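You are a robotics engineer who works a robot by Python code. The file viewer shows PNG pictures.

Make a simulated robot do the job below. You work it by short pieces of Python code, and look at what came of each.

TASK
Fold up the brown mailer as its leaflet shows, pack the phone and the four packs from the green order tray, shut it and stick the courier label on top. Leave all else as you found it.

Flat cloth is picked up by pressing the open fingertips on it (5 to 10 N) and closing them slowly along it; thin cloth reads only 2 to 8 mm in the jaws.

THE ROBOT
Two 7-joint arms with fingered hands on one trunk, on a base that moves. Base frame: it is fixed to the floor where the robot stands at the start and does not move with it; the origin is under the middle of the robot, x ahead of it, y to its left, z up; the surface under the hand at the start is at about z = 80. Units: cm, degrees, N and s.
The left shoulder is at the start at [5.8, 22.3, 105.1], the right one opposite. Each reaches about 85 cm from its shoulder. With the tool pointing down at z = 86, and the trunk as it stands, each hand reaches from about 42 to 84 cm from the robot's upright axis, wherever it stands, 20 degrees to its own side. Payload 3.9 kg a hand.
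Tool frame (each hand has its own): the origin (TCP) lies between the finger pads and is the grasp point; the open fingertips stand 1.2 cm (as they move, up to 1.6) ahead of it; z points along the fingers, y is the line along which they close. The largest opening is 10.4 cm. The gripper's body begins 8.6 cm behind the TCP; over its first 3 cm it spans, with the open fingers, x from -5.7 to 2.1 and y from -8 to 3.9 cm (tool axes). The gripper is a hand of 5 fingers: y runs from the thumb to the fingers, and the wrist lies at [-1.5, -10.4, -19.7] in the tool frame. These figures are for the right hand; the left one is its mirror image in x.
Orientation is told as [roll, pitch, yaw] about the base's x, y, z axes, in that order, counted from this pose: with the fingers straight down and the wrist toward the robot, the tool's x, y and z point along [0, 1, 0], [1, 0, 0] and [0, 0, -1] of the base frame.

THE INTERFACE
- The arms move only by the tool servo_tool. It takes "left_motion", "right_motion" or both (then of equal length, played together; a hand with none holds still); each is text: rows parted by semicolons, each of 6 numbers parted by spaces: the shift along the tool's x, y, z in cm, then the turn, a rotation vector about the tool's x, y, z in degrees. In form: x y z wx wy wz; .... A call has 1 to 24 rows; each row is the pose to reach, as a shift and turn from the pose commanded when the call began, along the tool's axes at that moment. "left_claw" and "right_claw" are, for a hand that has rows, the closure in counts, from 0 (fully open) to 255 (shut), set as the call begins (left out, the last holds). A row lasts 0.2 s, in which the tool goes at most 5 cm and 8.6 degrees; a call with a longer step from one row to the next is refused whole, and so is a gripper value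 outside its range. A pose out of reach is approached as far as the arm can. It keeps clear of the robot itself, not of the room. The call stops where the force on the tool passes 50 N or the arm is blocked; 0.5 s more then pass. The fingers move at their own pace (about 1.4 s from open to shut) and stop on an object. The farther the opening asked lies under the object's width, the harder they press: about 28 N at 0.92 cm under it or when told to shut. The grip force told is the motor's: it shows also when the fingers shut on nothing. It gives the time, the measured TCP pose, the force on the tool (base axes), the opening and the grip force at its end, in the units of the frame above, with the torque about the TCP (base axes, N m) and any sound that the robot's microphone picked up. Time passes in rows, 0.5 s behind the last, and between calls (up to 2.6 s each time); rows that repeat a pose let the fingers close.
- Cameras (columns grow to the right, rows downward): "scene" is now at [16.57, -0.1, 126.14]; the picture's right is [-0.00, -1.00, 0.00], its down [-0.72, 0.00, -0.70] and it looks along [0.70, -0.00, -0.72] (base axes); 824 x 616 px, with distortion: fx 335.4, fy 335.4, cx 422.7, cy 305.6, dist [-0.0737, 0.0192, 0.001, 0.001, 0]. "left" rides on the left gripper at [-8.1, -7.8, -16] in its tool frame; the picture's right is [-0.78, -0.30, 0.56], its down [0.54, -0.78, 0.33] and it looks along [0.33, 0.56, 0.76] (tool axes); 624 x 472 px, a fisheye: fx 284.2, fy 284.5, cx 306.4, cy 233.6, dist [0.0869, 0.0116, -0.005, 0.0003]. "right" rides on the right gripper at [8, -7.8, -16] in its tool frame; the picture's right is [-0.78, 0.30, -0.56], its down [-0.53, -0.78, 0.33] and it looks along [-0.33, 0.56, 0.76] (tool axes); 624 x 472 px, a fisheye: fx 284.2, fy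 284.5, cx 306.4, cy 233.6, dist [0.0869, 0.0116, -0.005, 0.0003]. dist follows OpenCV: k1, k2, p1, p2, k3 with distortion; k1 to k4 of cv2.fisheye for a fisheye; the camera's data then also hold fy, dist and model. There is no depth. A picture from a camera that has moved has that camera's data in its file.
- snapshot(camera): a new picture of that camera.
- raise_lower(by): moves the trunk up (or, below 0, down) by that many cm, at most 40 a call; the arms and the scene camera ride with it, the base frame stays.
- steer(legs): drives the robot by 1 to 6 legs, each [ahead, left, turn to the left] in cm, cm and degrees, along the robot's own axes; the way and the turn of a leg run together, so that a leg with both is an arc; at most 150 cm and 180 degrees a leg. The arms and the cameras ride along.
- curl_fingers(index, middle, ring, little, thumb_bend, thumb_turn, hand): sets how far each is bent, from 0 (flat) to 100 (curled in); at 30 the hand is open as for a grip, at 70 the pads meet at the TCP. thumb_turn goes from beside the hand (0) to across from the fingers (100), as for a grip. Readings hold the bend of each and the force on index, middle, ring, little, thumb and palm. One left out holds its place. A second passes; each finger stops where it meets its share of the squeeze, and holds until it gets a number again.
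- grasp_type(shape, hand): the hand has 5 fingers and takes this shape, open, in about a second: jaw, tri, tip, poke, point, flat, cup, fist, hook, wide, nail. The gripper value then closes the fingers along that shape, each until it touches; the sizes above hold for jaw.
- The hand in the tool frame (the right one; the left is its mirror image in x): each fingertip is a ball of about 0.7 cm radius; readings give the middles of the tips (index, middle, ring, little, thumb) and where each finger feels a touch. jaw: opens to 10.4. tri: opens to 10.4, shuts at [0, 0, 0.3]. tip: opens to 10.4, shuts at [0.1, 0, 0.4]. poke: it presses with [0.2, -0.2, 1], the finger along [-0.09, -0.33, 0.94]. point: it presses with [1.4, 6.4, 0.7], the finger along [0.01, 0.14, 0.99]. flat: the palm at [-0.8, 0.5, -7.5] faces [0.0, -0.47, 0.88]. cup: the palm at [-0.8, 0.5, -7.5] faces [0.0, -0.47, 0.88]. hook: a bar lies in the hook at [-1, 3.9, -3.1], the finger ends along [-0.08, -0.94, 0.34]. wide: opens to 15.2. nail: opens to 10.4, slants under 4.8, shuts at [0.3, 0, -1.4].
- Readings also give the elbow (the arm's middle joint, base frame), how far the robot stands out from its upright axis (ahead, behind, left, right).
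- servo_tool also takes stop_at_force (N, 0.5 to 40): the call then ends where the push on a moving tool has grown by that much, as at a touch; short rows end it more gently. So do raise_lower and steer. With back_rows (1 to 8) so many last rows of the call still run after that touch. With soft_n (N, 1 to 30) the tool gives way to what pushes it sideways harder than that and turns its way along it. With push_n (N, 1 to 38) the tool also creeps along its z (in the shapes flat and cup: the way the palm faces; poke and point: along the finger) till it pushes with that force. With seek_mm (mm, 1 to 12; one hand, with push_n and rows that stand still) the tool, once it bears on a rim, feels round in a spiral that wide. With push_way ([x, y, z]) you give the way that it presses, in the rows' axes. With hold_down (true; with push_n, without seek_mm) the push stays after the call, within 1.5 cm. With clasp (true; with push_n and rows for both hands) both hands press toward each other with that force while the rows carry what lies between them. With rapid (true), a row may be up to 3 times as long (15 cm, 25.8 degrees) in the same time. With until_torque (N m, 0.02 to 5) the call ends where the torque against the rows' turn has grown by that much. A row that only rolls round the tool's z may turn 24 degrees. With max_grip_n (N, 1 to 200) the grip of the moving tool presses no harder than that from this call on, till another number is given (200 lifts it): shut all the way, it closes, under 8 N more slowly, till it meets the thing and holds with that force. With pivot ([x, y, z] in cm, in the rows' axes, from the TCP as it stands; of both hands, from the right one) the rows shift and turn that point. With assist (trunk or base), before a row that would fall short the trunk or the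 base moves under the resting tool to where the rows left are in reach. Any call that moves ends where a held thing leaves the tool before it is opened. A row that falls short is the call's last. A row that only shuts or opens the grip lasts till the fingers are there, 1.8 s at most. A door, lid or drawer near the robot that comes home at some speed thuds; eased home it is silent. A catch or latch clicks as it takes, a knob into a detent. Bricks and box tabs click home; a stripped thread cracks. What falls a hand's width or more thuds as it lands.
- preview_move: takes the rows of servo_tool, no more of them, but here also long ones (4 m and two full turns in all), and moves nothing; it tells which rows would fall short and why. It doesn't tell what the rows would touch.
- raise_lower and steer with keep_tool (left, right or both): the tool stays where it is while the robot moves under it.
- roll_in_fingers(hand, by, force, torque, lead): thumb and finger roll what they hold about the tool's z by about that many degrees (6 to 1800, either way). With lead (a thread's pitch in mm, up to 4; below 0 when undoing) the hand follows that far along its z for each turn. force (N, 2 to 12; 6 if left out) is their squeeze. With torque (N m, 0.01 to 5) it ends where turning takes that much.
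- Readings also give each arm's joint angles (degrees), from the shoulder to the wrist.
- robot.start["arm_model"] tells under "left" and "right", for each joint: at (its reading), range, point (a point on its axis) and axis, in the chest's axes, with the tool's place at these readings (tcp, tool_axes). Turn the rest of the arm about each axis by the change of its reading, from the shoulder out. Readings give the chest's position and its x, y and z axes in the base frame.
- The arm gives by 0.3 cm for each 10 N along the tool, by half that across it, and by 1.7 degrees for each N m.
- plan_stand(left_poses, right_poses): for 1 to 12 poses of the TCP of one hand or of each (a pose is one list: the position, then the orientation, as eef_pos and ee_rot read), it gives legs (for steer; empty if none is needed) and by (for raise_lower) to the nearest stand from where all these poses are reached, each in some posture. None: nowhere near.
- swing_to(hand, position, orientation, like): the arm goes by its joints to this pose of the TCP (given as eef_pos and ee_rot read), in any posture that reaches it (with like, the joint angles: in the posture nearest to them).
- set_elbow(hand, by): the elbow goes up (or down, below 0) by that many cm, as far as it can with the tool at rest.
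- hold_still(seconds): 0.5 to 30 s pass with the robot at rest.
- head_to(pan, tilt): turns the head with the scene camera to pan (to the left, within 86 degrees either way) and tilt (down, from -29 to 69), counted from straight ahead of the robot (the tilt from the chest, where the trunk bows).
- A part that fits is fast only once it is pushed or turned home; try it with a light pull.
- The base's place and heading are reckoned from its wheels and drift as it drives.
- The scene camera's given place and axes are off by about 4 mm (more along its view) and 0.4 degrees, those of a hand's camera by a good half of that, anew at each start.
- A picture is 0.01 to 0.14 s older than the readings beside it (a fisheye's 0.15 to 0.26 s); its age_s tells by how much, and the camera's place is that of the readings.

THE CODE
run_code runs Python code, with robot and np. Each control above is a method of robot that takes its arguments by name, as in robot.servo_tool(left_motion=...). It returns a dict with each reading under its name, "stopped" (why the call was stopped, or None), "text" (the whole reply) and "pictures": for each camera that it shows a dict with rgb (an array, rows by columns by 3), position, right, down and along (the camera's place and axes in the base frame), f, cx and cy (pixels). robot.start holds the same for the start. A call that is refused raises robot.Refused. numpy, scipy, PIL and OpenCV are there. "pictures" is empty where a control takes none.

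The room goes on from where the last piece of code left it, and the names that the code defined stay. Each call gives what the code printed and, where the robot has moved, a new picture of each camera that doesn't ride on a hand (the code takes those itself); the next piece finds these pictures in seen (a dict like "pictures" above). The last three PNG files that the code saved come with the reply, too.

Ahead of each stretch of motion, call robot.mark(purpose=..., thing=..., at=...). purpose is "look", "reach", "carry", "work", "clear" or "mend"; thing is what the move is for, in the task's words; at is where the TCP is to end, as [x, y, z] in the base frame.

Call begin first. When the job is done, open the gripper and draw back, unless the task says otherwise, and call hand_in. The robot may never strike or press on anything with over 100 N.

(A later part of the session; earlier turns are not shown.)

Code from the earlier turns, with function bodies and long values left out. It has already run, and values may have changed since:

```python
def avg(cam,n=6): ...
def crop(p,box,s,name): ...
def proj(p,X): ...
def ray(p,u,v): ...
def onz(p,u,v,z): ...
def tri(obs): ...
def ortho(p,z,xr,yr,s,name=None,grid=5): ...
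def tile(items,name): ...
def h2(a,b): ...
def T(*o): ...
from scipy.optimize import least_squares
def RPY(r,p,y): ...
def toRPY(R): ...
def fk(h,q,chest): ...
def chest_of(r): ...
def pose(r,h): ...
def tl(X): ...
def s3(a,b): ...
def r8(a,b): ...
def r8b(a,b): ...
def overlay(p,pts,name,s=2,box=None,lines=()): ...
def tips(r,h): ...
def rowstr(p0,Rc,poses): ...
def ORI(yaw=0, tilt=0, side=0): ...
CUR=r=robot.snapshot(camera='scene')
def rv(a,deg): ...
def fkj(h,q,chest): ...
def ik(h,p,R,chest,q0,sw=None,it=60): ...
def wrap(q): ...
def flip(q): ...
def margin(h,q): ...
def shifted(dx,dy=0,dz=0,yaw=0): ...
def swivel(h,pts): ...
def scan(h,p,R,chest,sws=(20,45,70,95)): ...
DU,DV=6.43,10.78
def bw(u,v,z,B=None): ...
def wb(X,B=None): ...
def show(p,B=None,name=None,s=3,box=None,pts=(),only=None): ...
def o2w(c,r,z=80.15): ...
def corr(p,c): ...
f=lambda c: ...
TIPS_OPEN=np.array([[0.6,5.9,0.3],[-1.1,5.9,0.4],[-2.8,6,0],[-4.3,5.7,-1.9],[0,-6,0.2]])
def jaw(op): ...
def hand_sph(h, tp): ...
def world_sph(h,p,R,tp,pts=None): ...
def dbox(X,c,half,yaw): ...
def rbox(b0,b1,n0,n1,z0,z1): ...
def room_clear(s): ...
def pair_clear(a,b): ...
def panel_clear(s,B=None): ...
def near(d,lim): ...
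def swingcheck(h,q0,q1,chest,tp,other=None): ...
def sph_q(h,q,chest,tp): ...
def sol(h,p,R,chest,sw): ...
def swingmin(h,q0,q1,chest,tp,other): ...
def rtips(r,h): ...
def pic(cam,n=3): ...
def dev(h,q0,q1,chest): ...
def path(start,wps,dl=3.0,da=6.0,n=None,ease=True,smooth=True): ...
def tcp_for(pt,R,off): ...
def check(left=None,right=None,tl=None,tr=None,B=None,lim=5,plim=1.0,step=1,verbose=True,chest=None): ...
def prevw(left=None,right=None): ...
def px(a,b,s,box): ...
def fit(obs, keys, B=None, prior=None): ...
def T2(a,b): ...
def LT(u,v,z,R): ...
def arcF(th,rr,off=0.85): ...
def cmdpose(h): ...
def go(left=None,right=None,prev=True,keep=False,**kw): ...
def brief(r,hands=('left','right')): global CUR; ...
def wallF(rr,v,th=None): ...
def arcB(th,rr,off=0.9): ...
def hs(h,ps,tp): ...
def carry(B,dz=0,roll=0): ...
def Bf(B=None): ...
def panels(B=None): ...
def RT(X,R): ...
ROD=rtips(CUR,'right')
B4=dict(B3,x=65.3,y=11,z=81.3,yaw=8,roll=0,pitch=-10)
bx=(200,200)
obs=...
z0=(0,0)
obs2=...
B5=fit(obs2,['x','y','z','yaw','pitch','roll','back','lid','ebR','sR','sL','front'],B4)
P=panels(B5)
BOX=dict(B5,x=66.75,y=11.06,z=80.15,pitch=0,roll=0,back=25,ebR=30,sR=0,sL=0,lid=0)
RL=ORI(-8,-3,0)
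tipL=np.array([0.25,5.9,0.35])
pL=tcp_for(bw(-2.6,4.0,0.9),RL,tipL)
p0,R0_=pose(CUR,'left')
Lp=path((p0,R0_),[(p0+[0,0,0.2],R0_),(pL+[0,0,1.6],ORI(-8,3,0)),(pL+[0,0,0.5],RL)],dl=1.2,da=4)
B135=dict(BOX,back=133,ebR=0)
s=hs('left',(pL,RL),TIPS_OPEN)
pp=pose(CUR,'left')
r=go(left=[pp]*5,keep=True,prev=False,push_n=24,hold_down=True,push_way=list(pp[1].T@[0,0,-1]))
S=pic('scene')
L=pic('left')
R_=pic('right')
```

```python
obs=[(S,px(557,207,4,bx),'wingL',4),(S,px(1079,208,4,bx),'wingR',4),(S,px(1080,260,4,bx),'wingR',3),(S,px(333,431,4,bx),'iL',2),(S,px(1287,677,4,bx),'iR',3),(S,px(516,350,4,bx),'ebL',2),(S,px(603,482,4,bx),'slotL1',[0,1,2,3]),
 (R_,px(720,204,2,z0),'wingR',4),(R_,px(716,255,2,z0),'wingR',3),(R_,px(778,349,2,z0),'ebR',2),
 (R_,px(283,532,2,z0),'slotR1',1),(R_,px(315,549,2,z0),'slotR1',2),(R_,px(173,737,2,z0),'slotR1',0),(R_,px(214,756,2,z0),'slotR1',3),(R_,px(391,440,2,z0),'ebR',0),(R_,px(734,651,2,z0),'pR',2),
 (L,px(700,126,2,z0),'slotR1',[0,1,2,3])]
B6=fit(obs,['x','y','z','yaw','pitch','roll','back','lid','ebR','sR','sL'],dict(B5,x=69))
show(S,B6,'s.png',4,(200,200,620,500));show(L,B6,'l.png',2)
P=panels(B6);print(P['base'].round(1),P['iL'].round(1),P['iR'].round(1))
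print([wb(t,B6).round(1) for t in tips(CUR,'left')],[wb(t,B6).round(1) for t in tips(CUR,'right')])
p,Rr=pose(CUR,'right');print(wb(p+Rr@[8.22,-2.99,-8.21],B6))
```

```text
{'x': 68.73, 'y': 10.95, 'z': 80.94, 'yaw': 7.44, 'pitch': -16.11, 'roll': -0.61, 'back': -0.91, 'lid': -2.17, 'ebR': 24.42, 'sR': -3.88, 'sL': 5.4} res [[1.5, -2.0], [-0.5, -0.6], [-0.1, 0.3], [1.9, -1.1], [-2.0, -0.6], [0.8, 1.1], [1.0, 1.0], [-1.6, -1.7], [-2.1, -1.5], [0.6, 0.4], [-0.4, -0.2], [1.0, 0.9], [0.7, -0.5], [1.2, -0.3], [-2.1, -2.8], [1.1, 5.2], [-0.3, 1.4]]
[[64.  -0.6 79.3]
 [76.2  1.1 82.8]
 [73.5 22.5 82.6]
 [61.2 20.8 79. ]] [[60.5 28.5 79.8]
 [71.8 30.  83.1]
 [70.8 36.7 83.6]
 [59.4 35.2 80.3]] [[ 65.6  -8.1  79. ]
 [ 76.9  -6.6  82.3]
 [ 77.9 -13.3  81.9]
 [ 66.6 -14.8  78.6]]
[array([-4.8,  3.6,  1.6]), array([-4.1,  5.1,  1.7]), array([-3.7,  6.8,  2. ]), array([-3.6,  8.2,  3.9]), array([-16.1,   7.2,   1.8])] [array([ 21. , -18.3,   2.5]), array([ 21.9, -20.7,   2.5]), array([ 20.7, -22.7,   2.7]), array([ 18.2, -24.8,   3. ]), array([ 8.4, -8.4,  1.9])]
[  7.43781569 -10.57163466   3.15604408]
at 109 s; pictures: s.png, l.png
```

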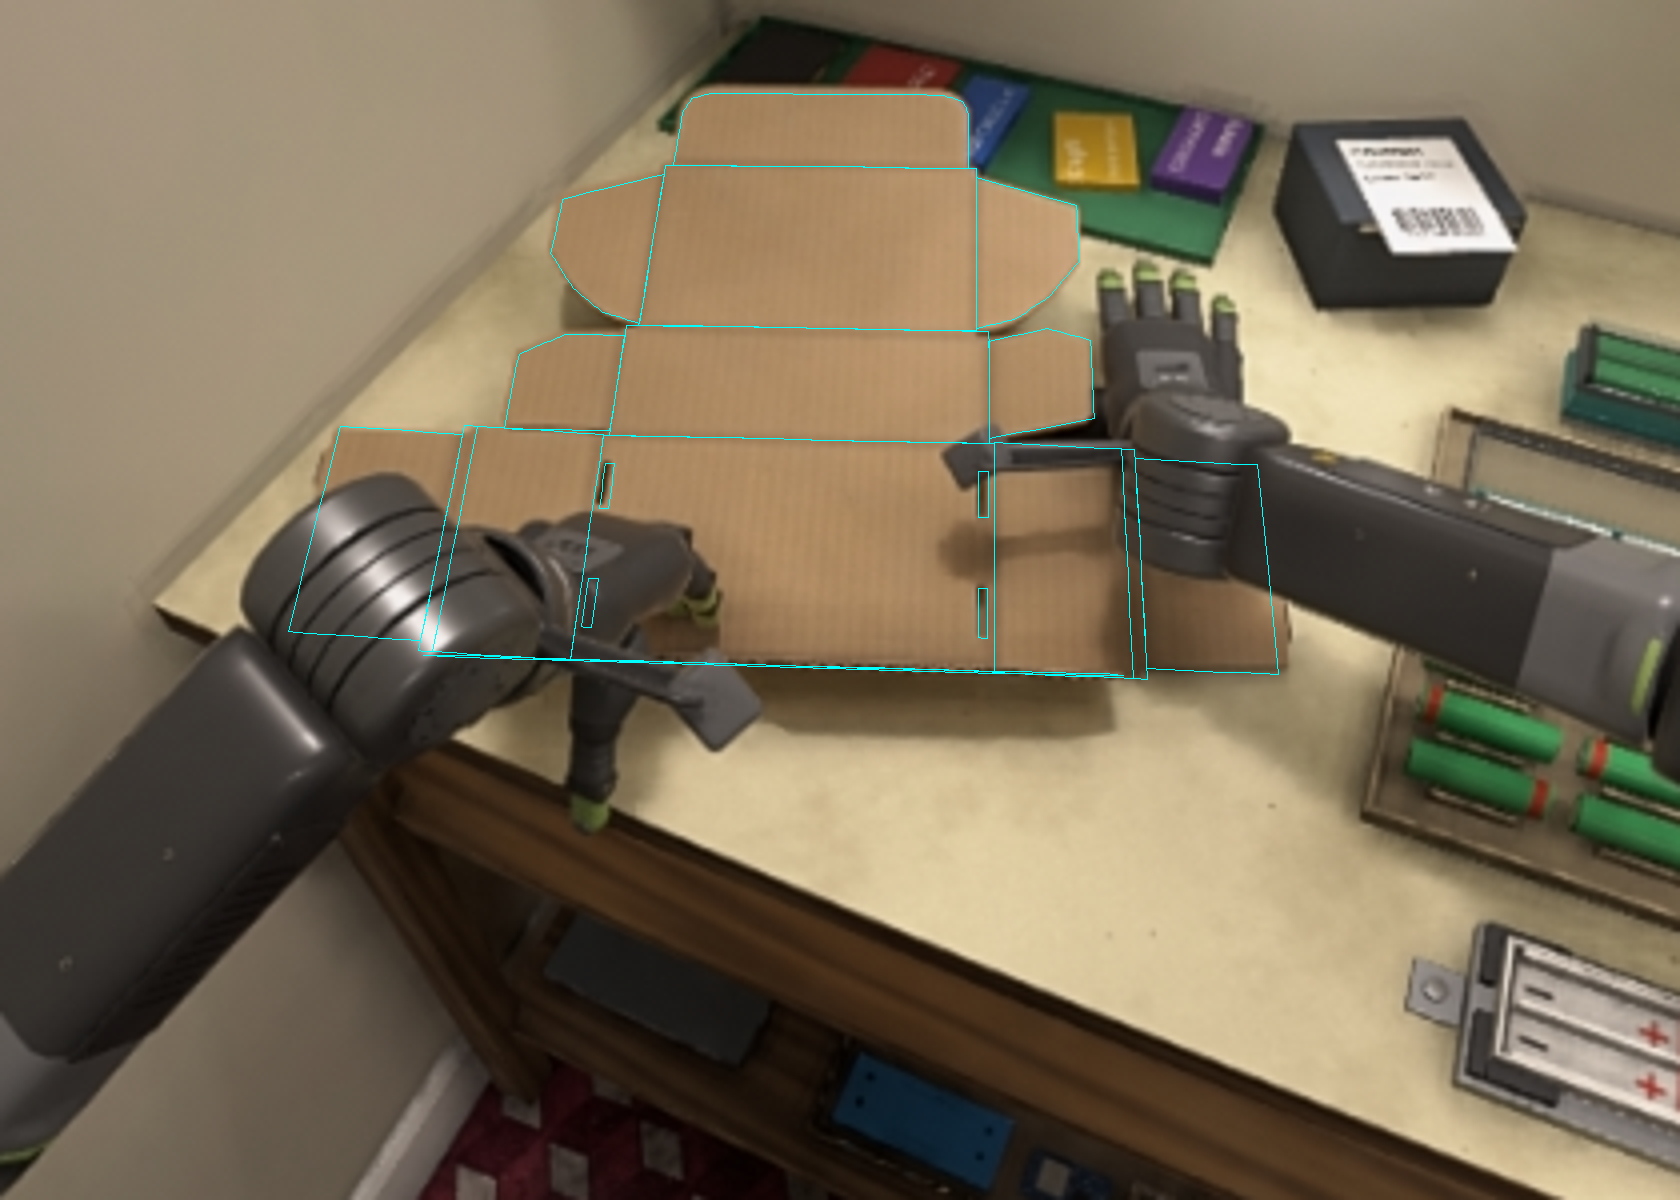

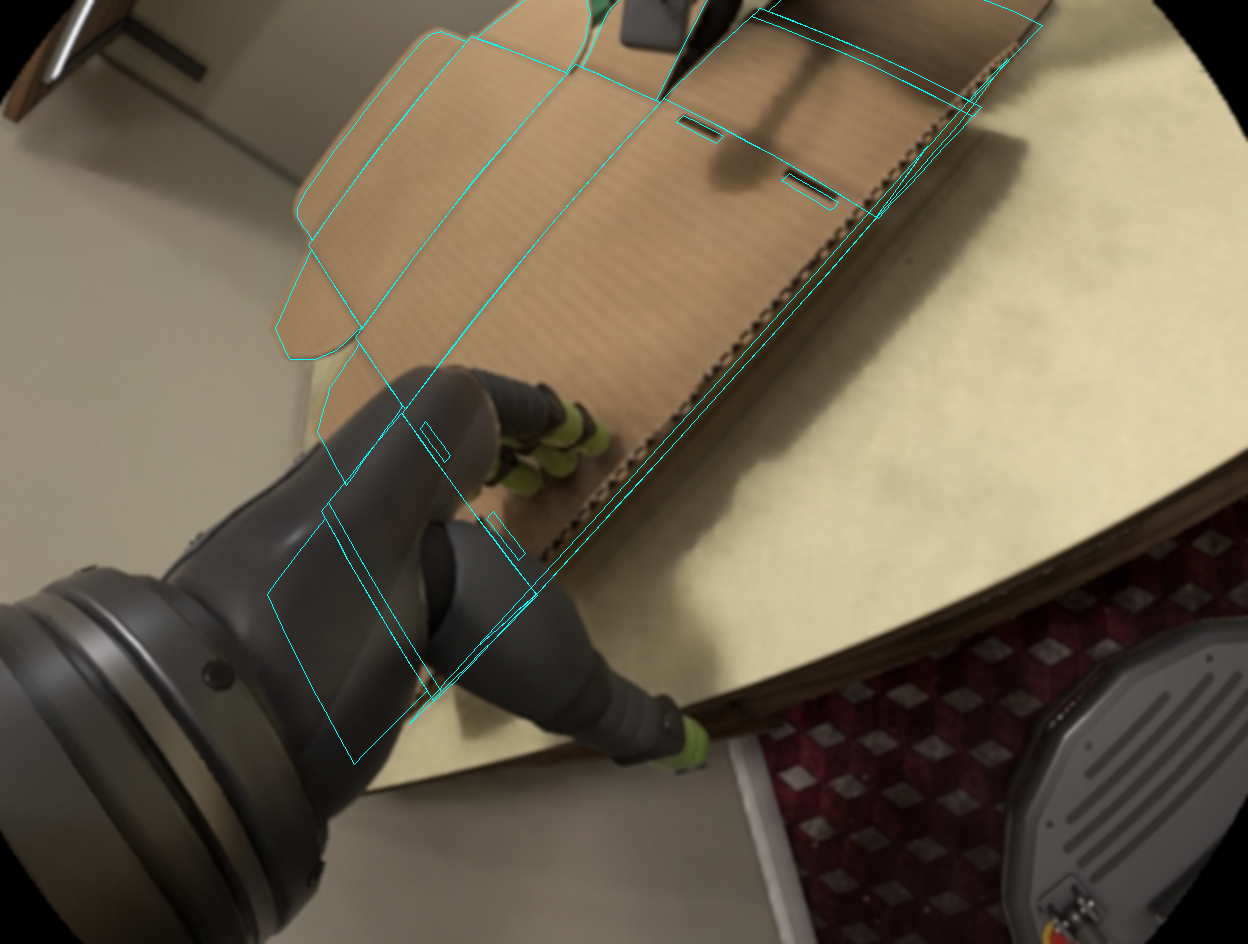

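```python
def fit2(obs,keys,B,extra=None,prior=0.02,quiet=False):
    B=dict(B)
    def f(v):
        Bn=dict(B,**dict(zip(keys,v)));P=panels(Bn)
        res=[proj(p,P[k][np.atleast_1d(i)].mean(0))[0]-uv for p,uv,k,i in obs]
        return np.r_[np.concatenate(res),[(v[j]-B[k])*prior for j,k in enumerate(keys)],extra(P) if extra else []]
    s=least_squares(f,[B[k] for k in keys],loss='soft_l1');Bn=dict(B,**{k:round(float(v),2) for k,v in zip(keys,s.x)})
    print({k:Bn[k] for k in keys},'res',s.fun[:2*len(obs)].reshape(-1,2).round(1).tolist());return Bn
B6=fit2(obs,['x','y','z','yaw','pitch','roll','back','lid','ebR','sR','sL'],B6,lambda P:30*(P['base'][[0,3],2]-80.15))
P=panels(B6);fc=P['base'][[0,3]].mean(0);ya=np.radians(B6['yaw']);c=fc[:2]+DU*np.array([np.cos(ya),np.sin(ya)]);print(fc,c)
BOX=dict(B6,x=c[0],y=c[1],z=80.15,pitch=0,roll=0,back=28,lid=0,ebR=25,sR=0,sL=0)
print([wb(t).round(1) for t in tips(CUR,'left')],[wb(t).round(1) for t in tips(CUR,'right')])
def OB(yaw,tilt,side): return ORI(BOX['yaw']+yaw,tilt,side)
def rodB(th,rr,v,yaw,tilt,side):
    u,z=arcB(th,rr);return RT(bw(u,v,z),OB(yaw,tilt,side))
print(toRPY(OB(0,21,0)),CUR['right_ee_rot'])
for th,yaw,tilt,side in [(24,0,18,-3),(45,0,16,-6),(70,1,20,-5),(90,3,27,-2),(110,5,35,2),(125,6,40,4),(134,6,42,5)]:
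    ps=rodB(th,6.0,-8.6,yaw,tilt,side);Bt=dict(BOX,back=th,ebR=25)
    print(th,end=' ');check(right=[ps],tr=ROD,B=Bt,lim=3,plim=1.0)
```

```text
{'x': 68.63, 'y': 10.95, 'z': 81.45, 'yaw': 7.37, 'pitch': -11.65, 'roll': 0.0, 'back': 3.4, 'lid': -0.84, 'ebR': 26.2, 'sR': -2.96, 'sL': 2.06} res [[1.5, -3.2], [-0.2, -0.6], [0.1, 0.5], [2.8, -0.7], [-1.0, -1.6], [0.8, 0.3], [0.7, -0.0], [-0.6, -1.2], [-2.1, -0.3], [0.5, 0.3], [-0.2, -0.5], [1.2, 0.9], [-0.3, -0.3], [0.9, 0.4], [-2.9, -0.9], [0.2, 7.3], [-0.7, 0.5]]
[62.38448918 10.14217485 80.15157283] [68.7613675  10.96699172]
[array([-4.9,  3.6,  1.6]), array([-4.2,  5.1,  1.7]), array([-3.7,  6.8,  2. ]), array([-3.6,  8.2,  3.9]), array([-16.1,   7.2,   1.8])] [array([ 20.9, -18.3,   2.5]), array([ 21.9, -20.6,   2.5]), array([ 20.7, -22.7,   2.7]), array([ 18.2, -24.8,   3. ]), array([ 8.3, -8.4,  1.9])]
[  0.   -21.     7.37] [-1.6, -21.1, 5.0]
24 0  r:[87.8 -6.3 76.4] {'table': 0.9}{'back': (-0.8, 30), 'lid': (0.6, 29), 'wingR': (0.7, 29), 'ebR': (-0.8, 30)} pair 14.3
45 0  r:[86.6 -6.8 78.8] {'table': 2.9}{'back': (-0.9, 30), 'lid': (0.4, 30), 'wingR': (0.4, 30), 'ebR': (-0.9, 32)} pair 14.3
70 0  r:[85.2 -6.8 80.6] {}{'back': (-0.7, 30), 'lid': (0.2, 30), 'wingR': (0.2, 31), 'ebR': (-0.7, 30)} pair 13.5
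90 0  r:[84.3 -6.3 81.4] {}{'back': (-0.5, 30), 'lid': (0.3, 30), 'wingR': (0.2, 31), 'ebR': (-0.5, 30)} pair 12.8
110 0  r:[83.4 -5.7 81.5] {}{'back': (-0.3, 30), 'lid': (0.4, 29), 'wingR': (0.5, 30), 'ebR': (-0.3, 30)} pair 12.9
125 0  r:[82.6 -5.3 81.3] {'batt': 2.0, 'jig': 2.9}{'back': (-0.2, 30), 'lid': (0.5, 29), 'wingR': (0.6, 30), 'efR': (0.8, 49), 'ebR': (-0.2, 30)} pair 13.1
134 0  r:[82.1 -5.2 80.9] {'table': 2.2, 'batt': 1.0, 'jig': 1.8}{'front': (0.5, 49), 'back': (-0.2, 30), 'lid': (0.5, 29), 'wingR': (0.6, 29), 'efR': (-0.4, 49), 'ebR': (-0.2, 30)} pair 13.2
at 109 s; pictures: none, as the robot has not moved
```

```python
print(CUR['right_fingertips'],CUR['right_bend'])
ROD=np.array(ROD);ROD[4]=[10.35,-3.04,-6.45]
tgt=rodB(22,6.0,-8.6,0,19,-3)
mid=RT(bw(9.8,-8.5,1.45),OB(-1.5,20.5,-2))
Rp=path(pose(CUR,'right'),[mid,tgt],dl=1.0,da=3)
check(right=Rp,tr=ROD,lim=2,plim=0)
robot.mark(purpose='work',thing='brown mailer (fold the back wall up)',at=tgt[0].round(1).tolist())
r=go(right=Rp);brief(r,['left'])
S=pic('scene');R_=pic('right')
show(S,BOX,'s.png',4,(200,200,620,500));show(R_,BOX,'r.png',2)
```

```text
[[1.21, 9.67, -2.4], [-1.07, 10.61, -1.97], [-3.2, 9.71, -2.45], [-5.42, 7.58, -3.61], [10.48, -2.65, -6.84]] [0.0, 0.0, 0.0, 0.0, 34.0, 13.0]
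0  r:[84.4 -6.4 76.8] {'table': 0.7} pair 12.1
1  r:[85.1 -6.3 76.8] {'table': 0.7} pair 12.4
2  r:[86.  -6.2 76.8] {'table': 0.7} pair 12.9
3  r:[87.  -6.1 76.9] {'table': 0.7} pair 13.5
4  r:[87.7 -6.  76.9] {'table': 0.7} pair 13.9
5  r:[88.2 -6.  76.9] {'table': 0.8} pair 14.3
t 111.6 stopped: None
right [88.19, -5.75, 77.08] [-3.3, -19.6, 7.7] F [-0.3, -0.9, -3.9] op 14.66 g 1.6 ff [0.0, 0.1, 0.0, 0.1, 4.0, 0.1] q [69, 15, -87, 52, 15, -41, 73] sw 83 {'table': 1.2}
  > left_touch: [-, [1.5, 6.52, 0.88], -, -, -]
  > right_touch: [-, -, -, -, [8.67, -3.1, -8.1]]
t 111.6 stopped: None
left [58.14, 15.36, 81.74] [0.9, 0.0, -7.7] F [0.9, 5.2, 21.9] op 9.56 g 0.1 ff [0.0, 21.3, 0.1, 0.0, 0.0, 0.1] q [28, 28, -35, 119, 21, -87, 29] sw 39 {'table': 0.7}
  > left_touch: [-, [1.5, 6.52, 0.88], -, -, -]
  > right_touch: [-, -, -, -, [8.67, -3.1, -8.1]]
at 114 s; pictures: scene, s.png, r.png
```

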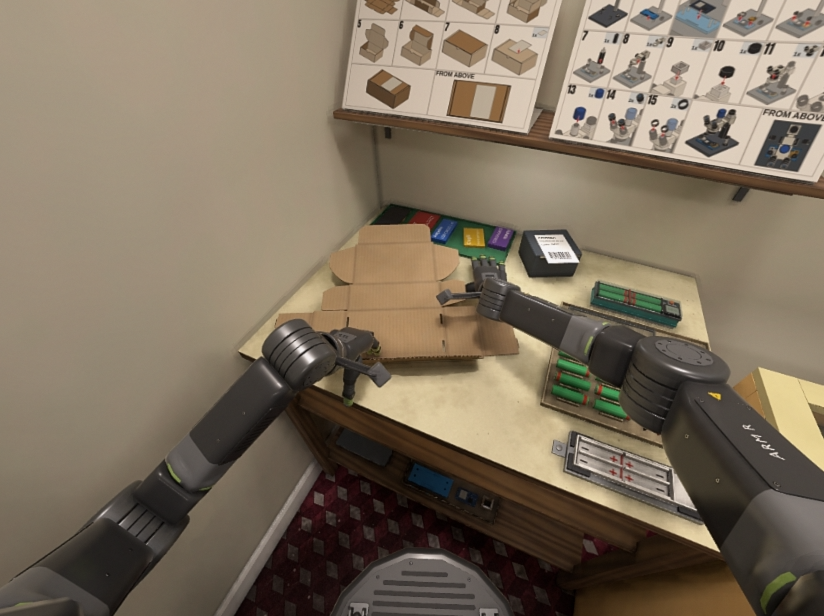

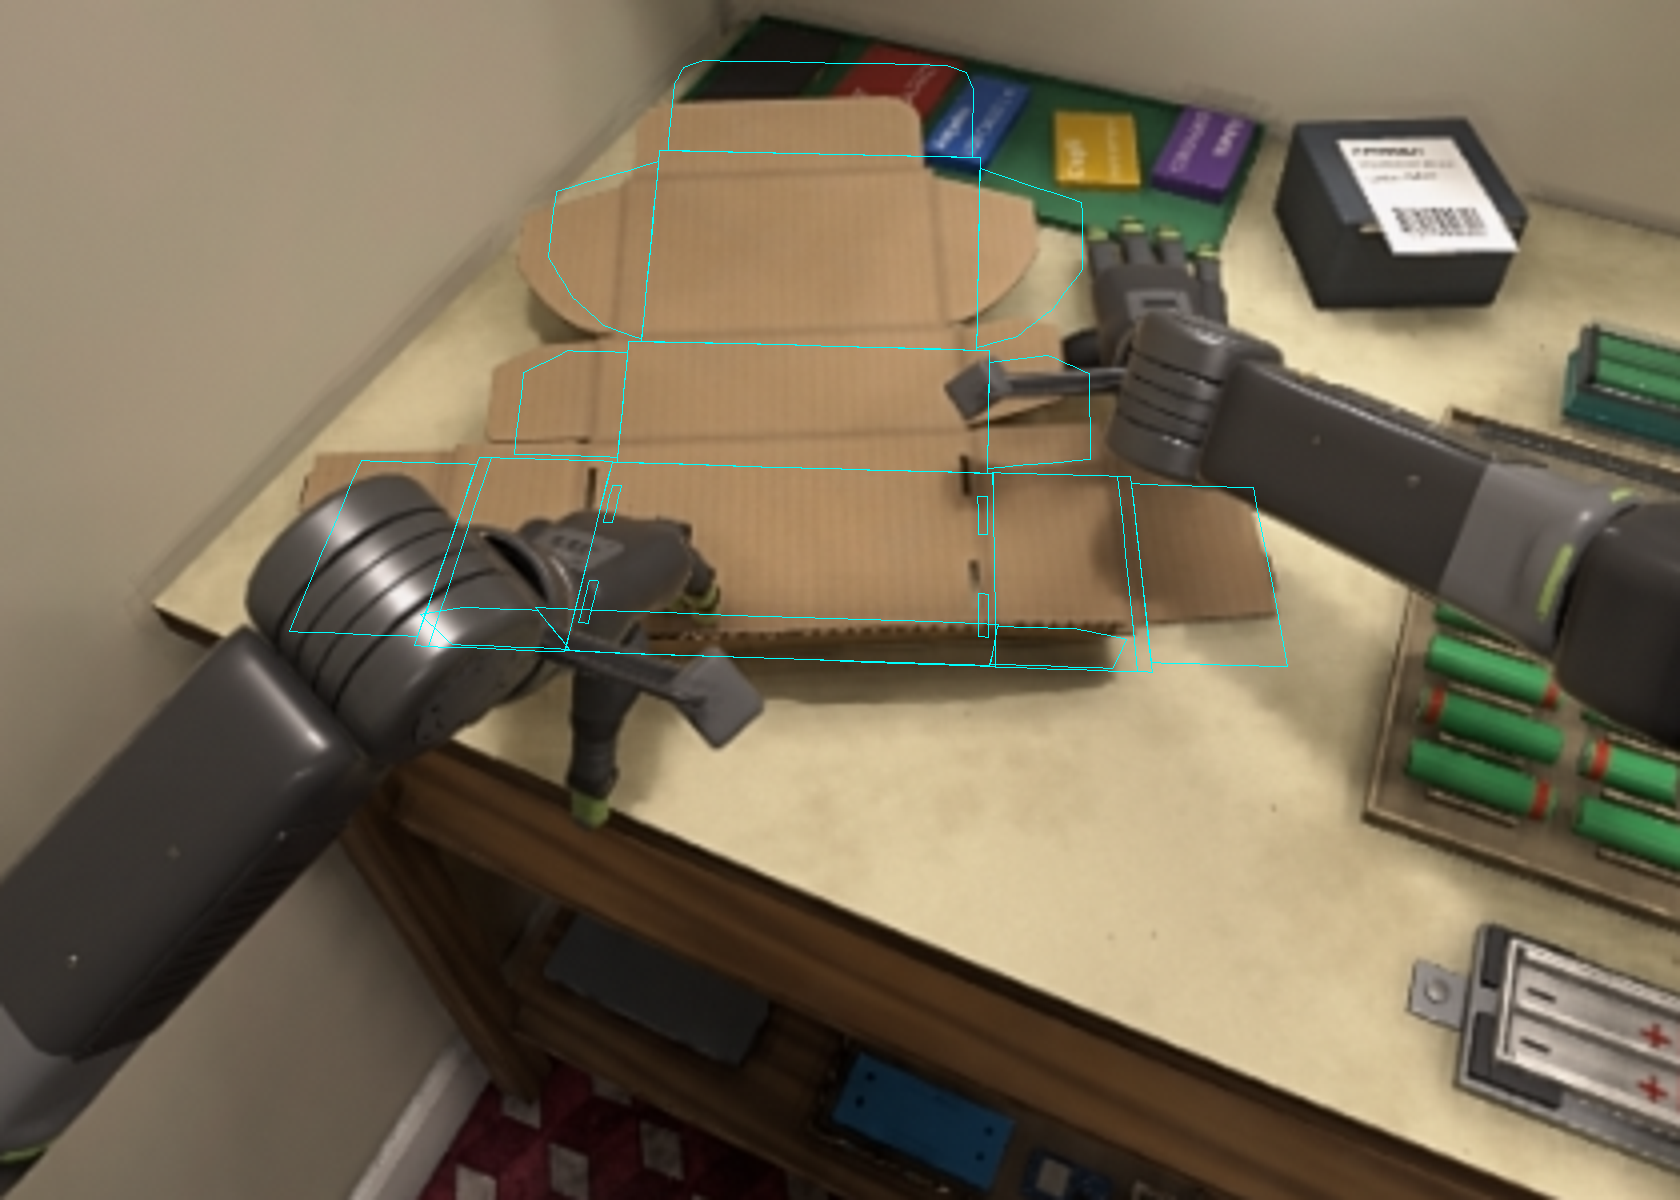

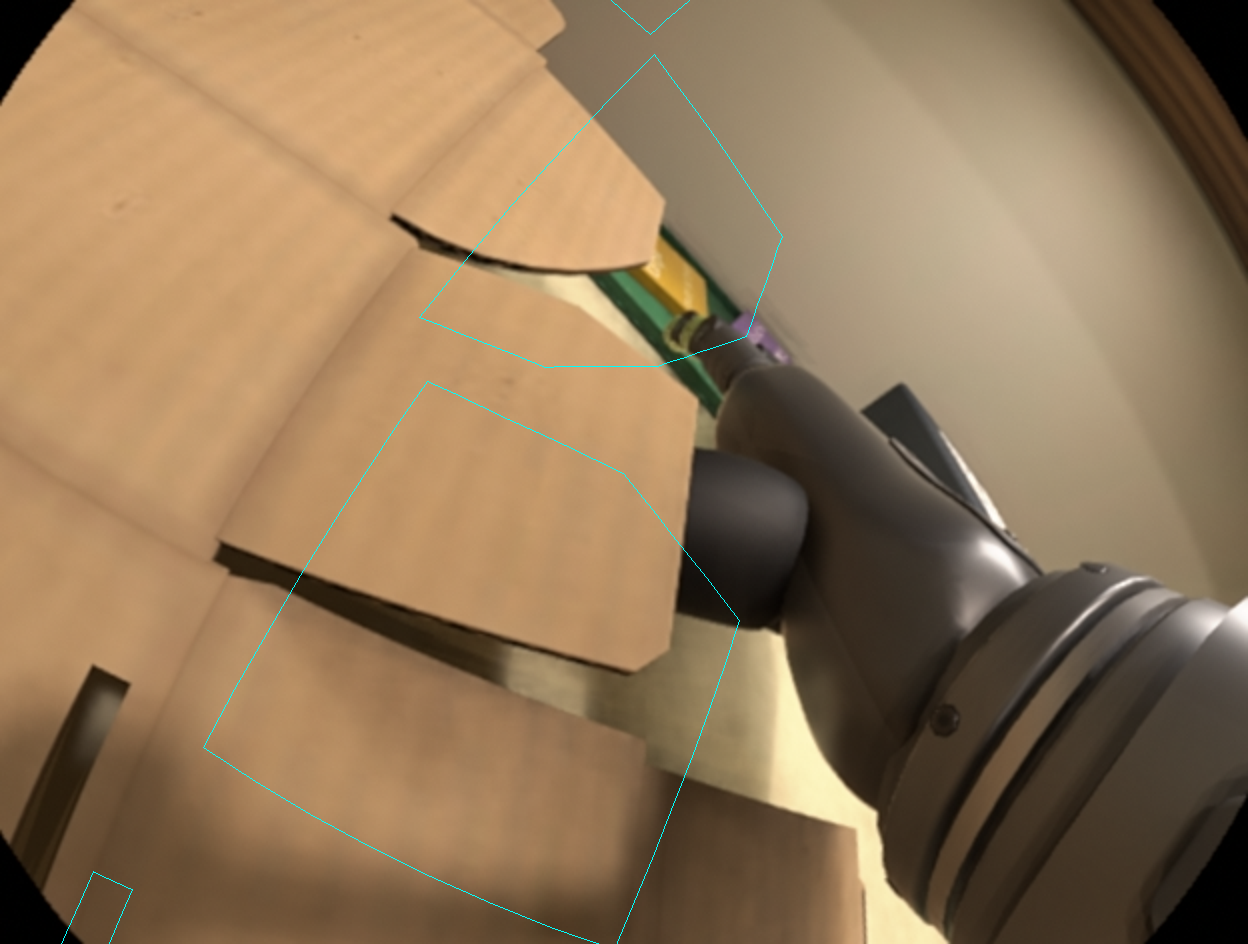

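```python
L=pic('left')
obs=[(S,px(526,214,4,bx),'wingL',4),(S,px(1033,202,4,bx),'wingR',4),(S,px(1038,250,4,bx),'wingR',3),(S,px(316,454,4,bx),'iL',2),(S,px(1276,615,4,bx),'iR',3),(S,px(496,366,4,bx),'ebL',2),(S,px(591,486,4,bx),'slotL1',[0,1,2,3]),(S,px(965,475,4,bx),'slotR1',[0,1,2,3]),
 (R_,px(665,202,2,z0),'wingR',4),(R_,px(649,262,2,z0),'wingR',3),(R_,px(698,399,2,z0),'ebR',2),
 (R_,px(93,665,2,z0),'slotR1',1),(R_,px(130,684,2,z0),'slotR1',2),(R_,px(223,541,2,z0),'ebR',0),(R_,px(856,829,2,z0),'iR',2)]
B7=fit2(obs,['x','y','z','yaw','pitch','roll','back','lid','ebR','sR','sL'],dict(B6,yaw=12,x=69.5),lambda P:30*(P['base'][[0,3],2]-80.15))
P=panels(B7);fc=P['base'][[0,3]].mean(0);ya=np.radians(B7['yaw']);c=fc[:2]+DU*np.array([np.cos(ya),np.sin(ya)]);print(fc,c)
BOX=dict(B7,x=c[0],y=c[1],z=80.15,pitch=0,roll=0,back=28,lid=0,ebR=25,sR=0,sL=0)
print([wb(t).round(1) for t in tips(CUR,'left')],[wb(t).round(1) for t in tips(CUR,'right')])
print(CUR['right_fingertips'],CUR['left_fingertips'])
show(S,B7,'s.png',4,(200,200,620,500));show(L,B7,'l.png',2)
```

```text
{'x': 69.78, 'y': 11.71, 'z': 81.03, 'yaw': 12.14, 'pitch': -7.92, 'roll': -0.03, 'back': 4.66, 'lid': 0.98, 'ebR': 26.0, 'sR': 0.48, 'sL': 0.83} res [[0.6, -1.1], [0.3, -1.7], [0.7, -0.2], [3.0, -0.6], [-0.3, -1.0], [0.3, -0.3], [0.8, -0.5], [0.5, -0.7], [-0.2, -0.4], [-0.1, 1.9], [0.3, 0.2], [-0.7, 0.1], [1.1, 0.7], [-3.9, -0.6], [-0.2, -2.4]]
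[63.55385528 10.37020859 80.14400855] [69.84005898 11.72244488]
[array([-5.4,  3.5,  1.4]), array([-4.4,  5. ,  1.4]), array([-4. ,  6.6,  1.8]), array([-3.8,  8. ,  3.7]), array([-16.4,   8. ,   1.5])] [array([ 22.7, -20.2,   2.5]), array([ 23.5, -22.6,   2.5]), array([ 22.3, -24.6,   2.8]), array([ 19.7, -26.6,   3.3]), array([10.2, -9.8,  2. ])]
[[1.21, 9.67, -2.4], [-1.07, 10.61, -1.97], [-3.2, 9.71, -2.45], [-5.42, 7.58, -3.61], [10.45, -2.97, -6.85]] [[-0.58, 5.81, 0.32], [1.2, 6.19, 0.33], [2.82, 6.05, 0.0], [4.25, 5.79, -1.94], [-0.08, -6.02, 0.19]]
at 116 s; pictures: s.png, l.png
```

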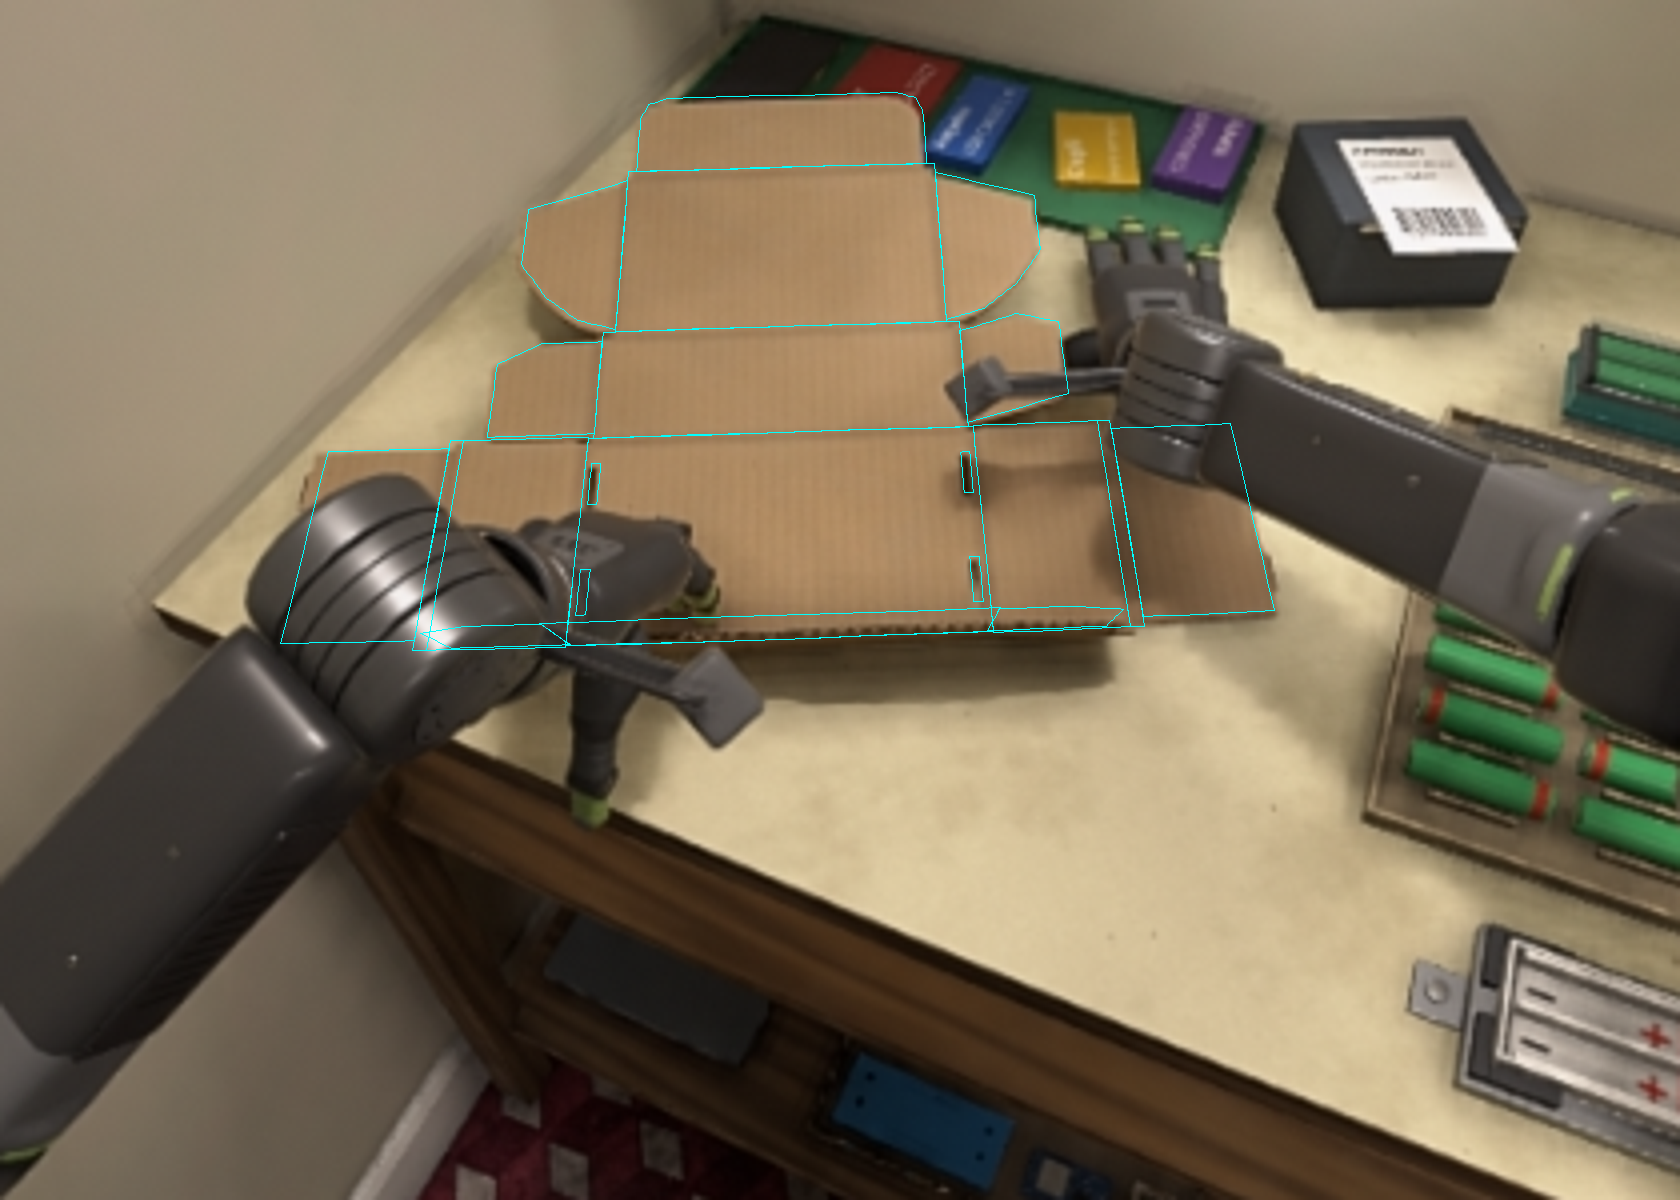

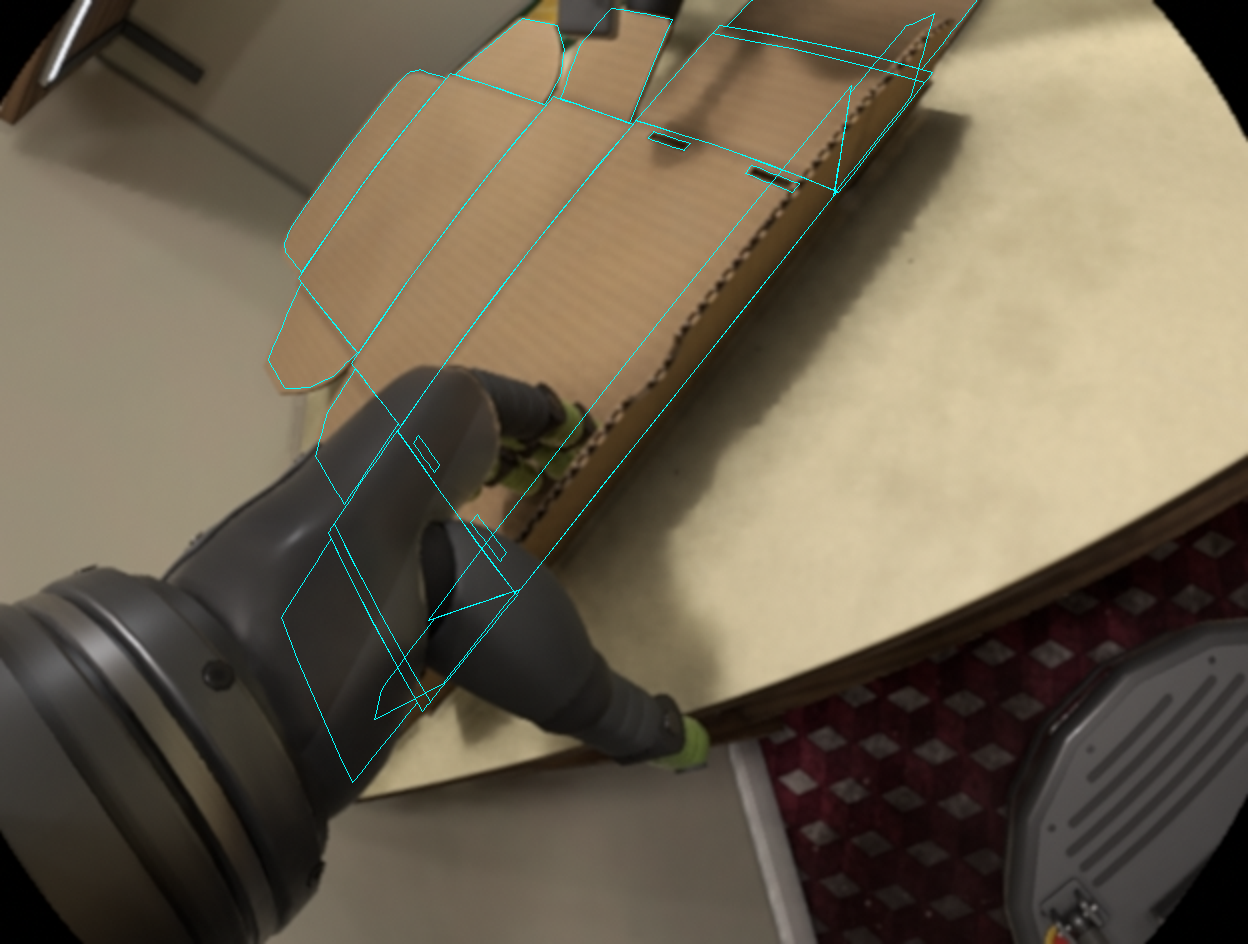

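```python
RL=ORI(-6,-3.5,0)
pL=tcp_for(bw(-1.9,4.6,0.9),RL,[1.1,5.9,0.4])
p0,Rr=pose(CUR,'left')
Lp=path((p0,Rr),[(p0+[0.3,0,0.9],ORI(-7.5,-2,0)),(pL+[-0.3,0,1.45],RL),(pL+[0,0,0.4],RL)],dl=1.0,da=4)
check(left=Lp,tl=TIPS_OPEN,B=B7,lim=3,step=2)
robot.mark(purpose='work',thing='brown mailer (hold the base down)',at=pL.round(1).tolist())
r=go(left=Lp)
pp=pose(CUR,'left')
r=go(left=[pp]*5,keep=True,prev=False,push_n=28,hold_down=True,push_way=list(pp[1].T@[0,0,-1]))
brief(r,['right'])
S=pic('scene');R_=pic('right')
BOX['back']=35
show(S,BOX,'s.png',4,(200,200,620,500));show(R_,BOX,'r.png',2)
```

```text
0  l:[58.3 15.4 82.3] {'table': 1.1}{'base': (0.6, 7)} pair 13.8
2  l:[59.7 15.3 83. ] {'table': 1.6}{'base': (0.9, 7)} pair 12.7
4  l:[61.  15.3 82.7] {'table': 1.3}{'base': (0.4, 7)} pair 12.1
5  l:[61.1 15.3 82.1] {'table': 0.6}{'base': (-0.3, 7)} pair 12.2
t 118.7 stopped: None
left [60.53, 15.13, 82.31] [0.4, 3.5, -6.1] F [-5.4, 0.6, 12.3] op 9.27 g 0.1 ff [0.0, 12.2, 0.0, 0.1, 0.1, 0.0] q [33, 24, -35, 112, 24, -90, 28] sw 38 {'table': 0.9}
  > left_touch: [-, [1.46, 5.71, 1.08], -, -, -]
  > right_touch: [-, -, -, -, [8.69, -2.99, -7.86]]
t 120.1 stopped: None
left [60.39, 15.25, 81.98] [0.7, 1.4, -5.9] F [-9.44, 0.99, 21.54] op 9.49 g 0.2 ff [0.0, 27.2, 0.0, 0.1, 0.0, 0.0] q [32, 25, -35, 113, 22, -88, 29] sw 38 {'table': 0.7}
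  > left_touch: [-, [1.32, 6.05, 1.12], -, -, -]
  > right_touch: [-, -, -, -, [8.68, -2.86, -8.02]]
t 120.1 stopped: None
right [88.18, -6.01, 76.85] [-3.6, -19.3, 7.0] F [3.39, -0.65, -5.3] op 14.17 g 3.3 ff [0.1, 0.1, 0.0, 0.1, 6.8, 0.0] q [69, 15, -87, 51, 15, -41, 73] sw 83 {'table': 0.9}
  > left_touch: [-, [1.32, 6.05, 1.12], -, -, -]
  > right_touch: [-, -, -, -, [8.68, -2.86, -8.02]]
at 122 s; pictures: scene, s.png, r.png
```

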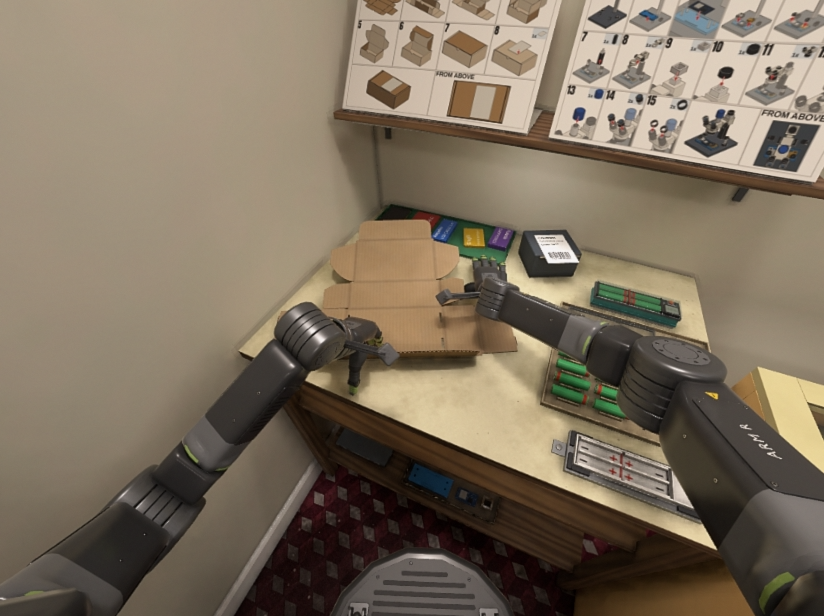

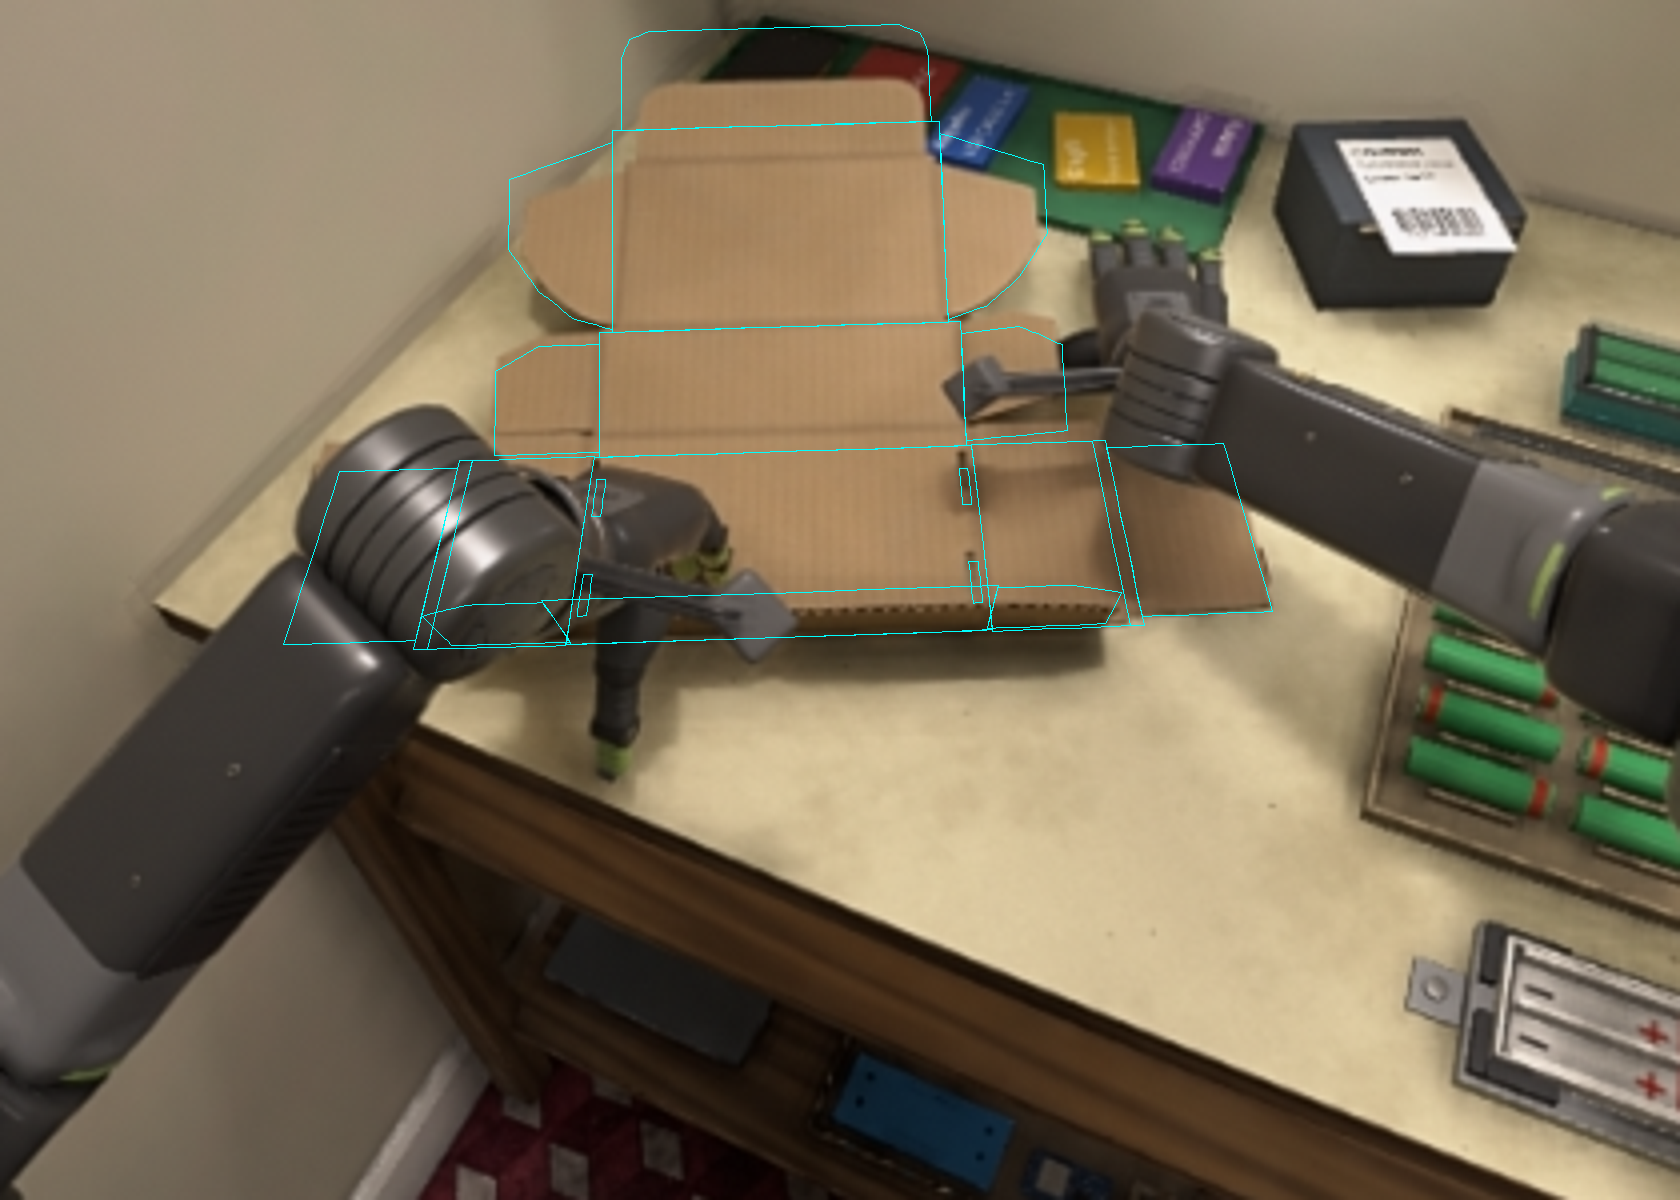

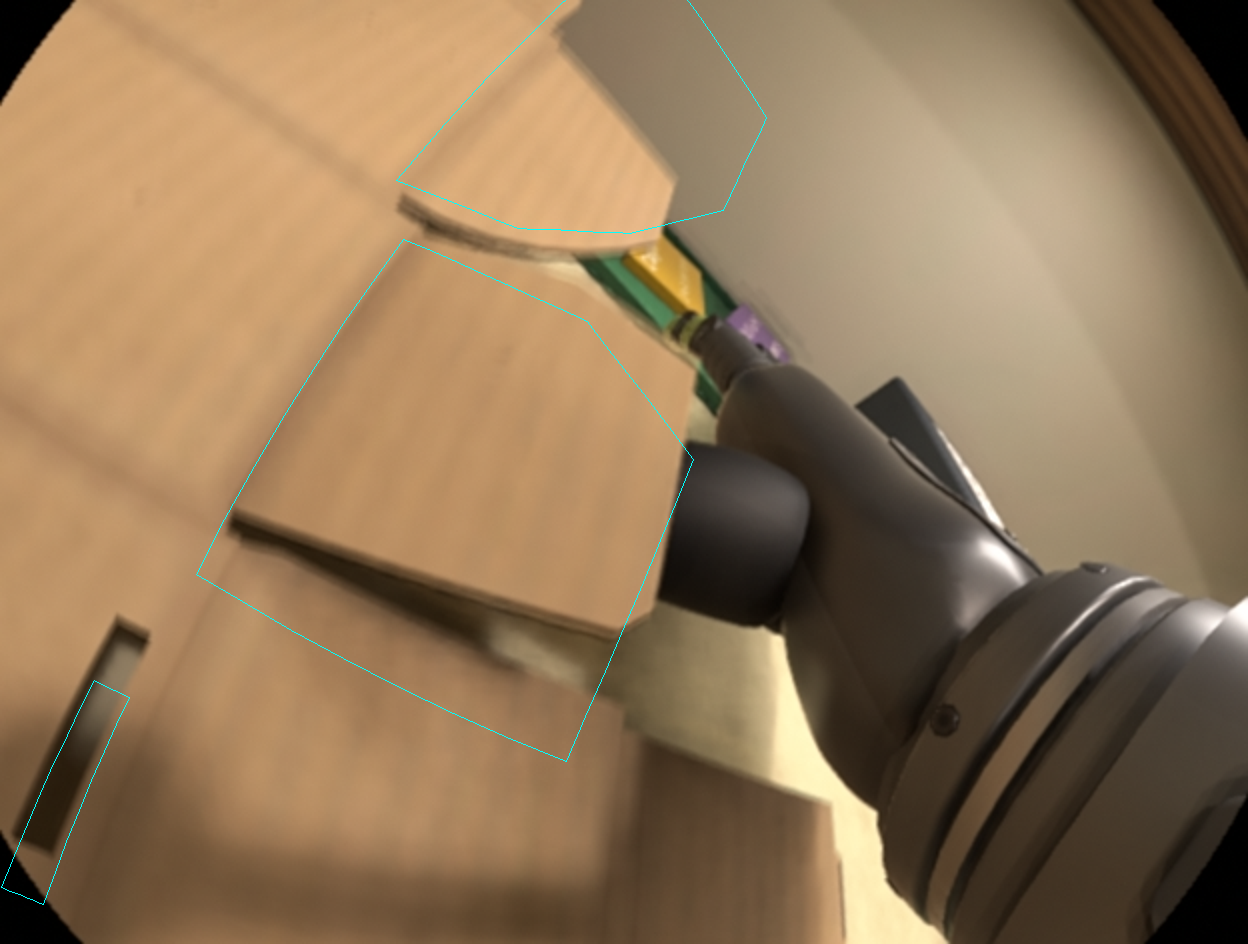

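```python
S=pic('scene');R_=pic('right');L=pic('left')
B8=dict(B7,x=70.3,pitch=-5,z=80.7,back=14)
show(S,B8,'s.png',4,(200,200,620,500));show(R_,B8,'r.png',2);show(L,B8,'l.png',2)
r=robot.snapshot(camera='right');print([k for k in r if 'force' in k or 'eef' in k])
```

```text
[]
at 124 s; pictures: s.png, r.png, l.png
```

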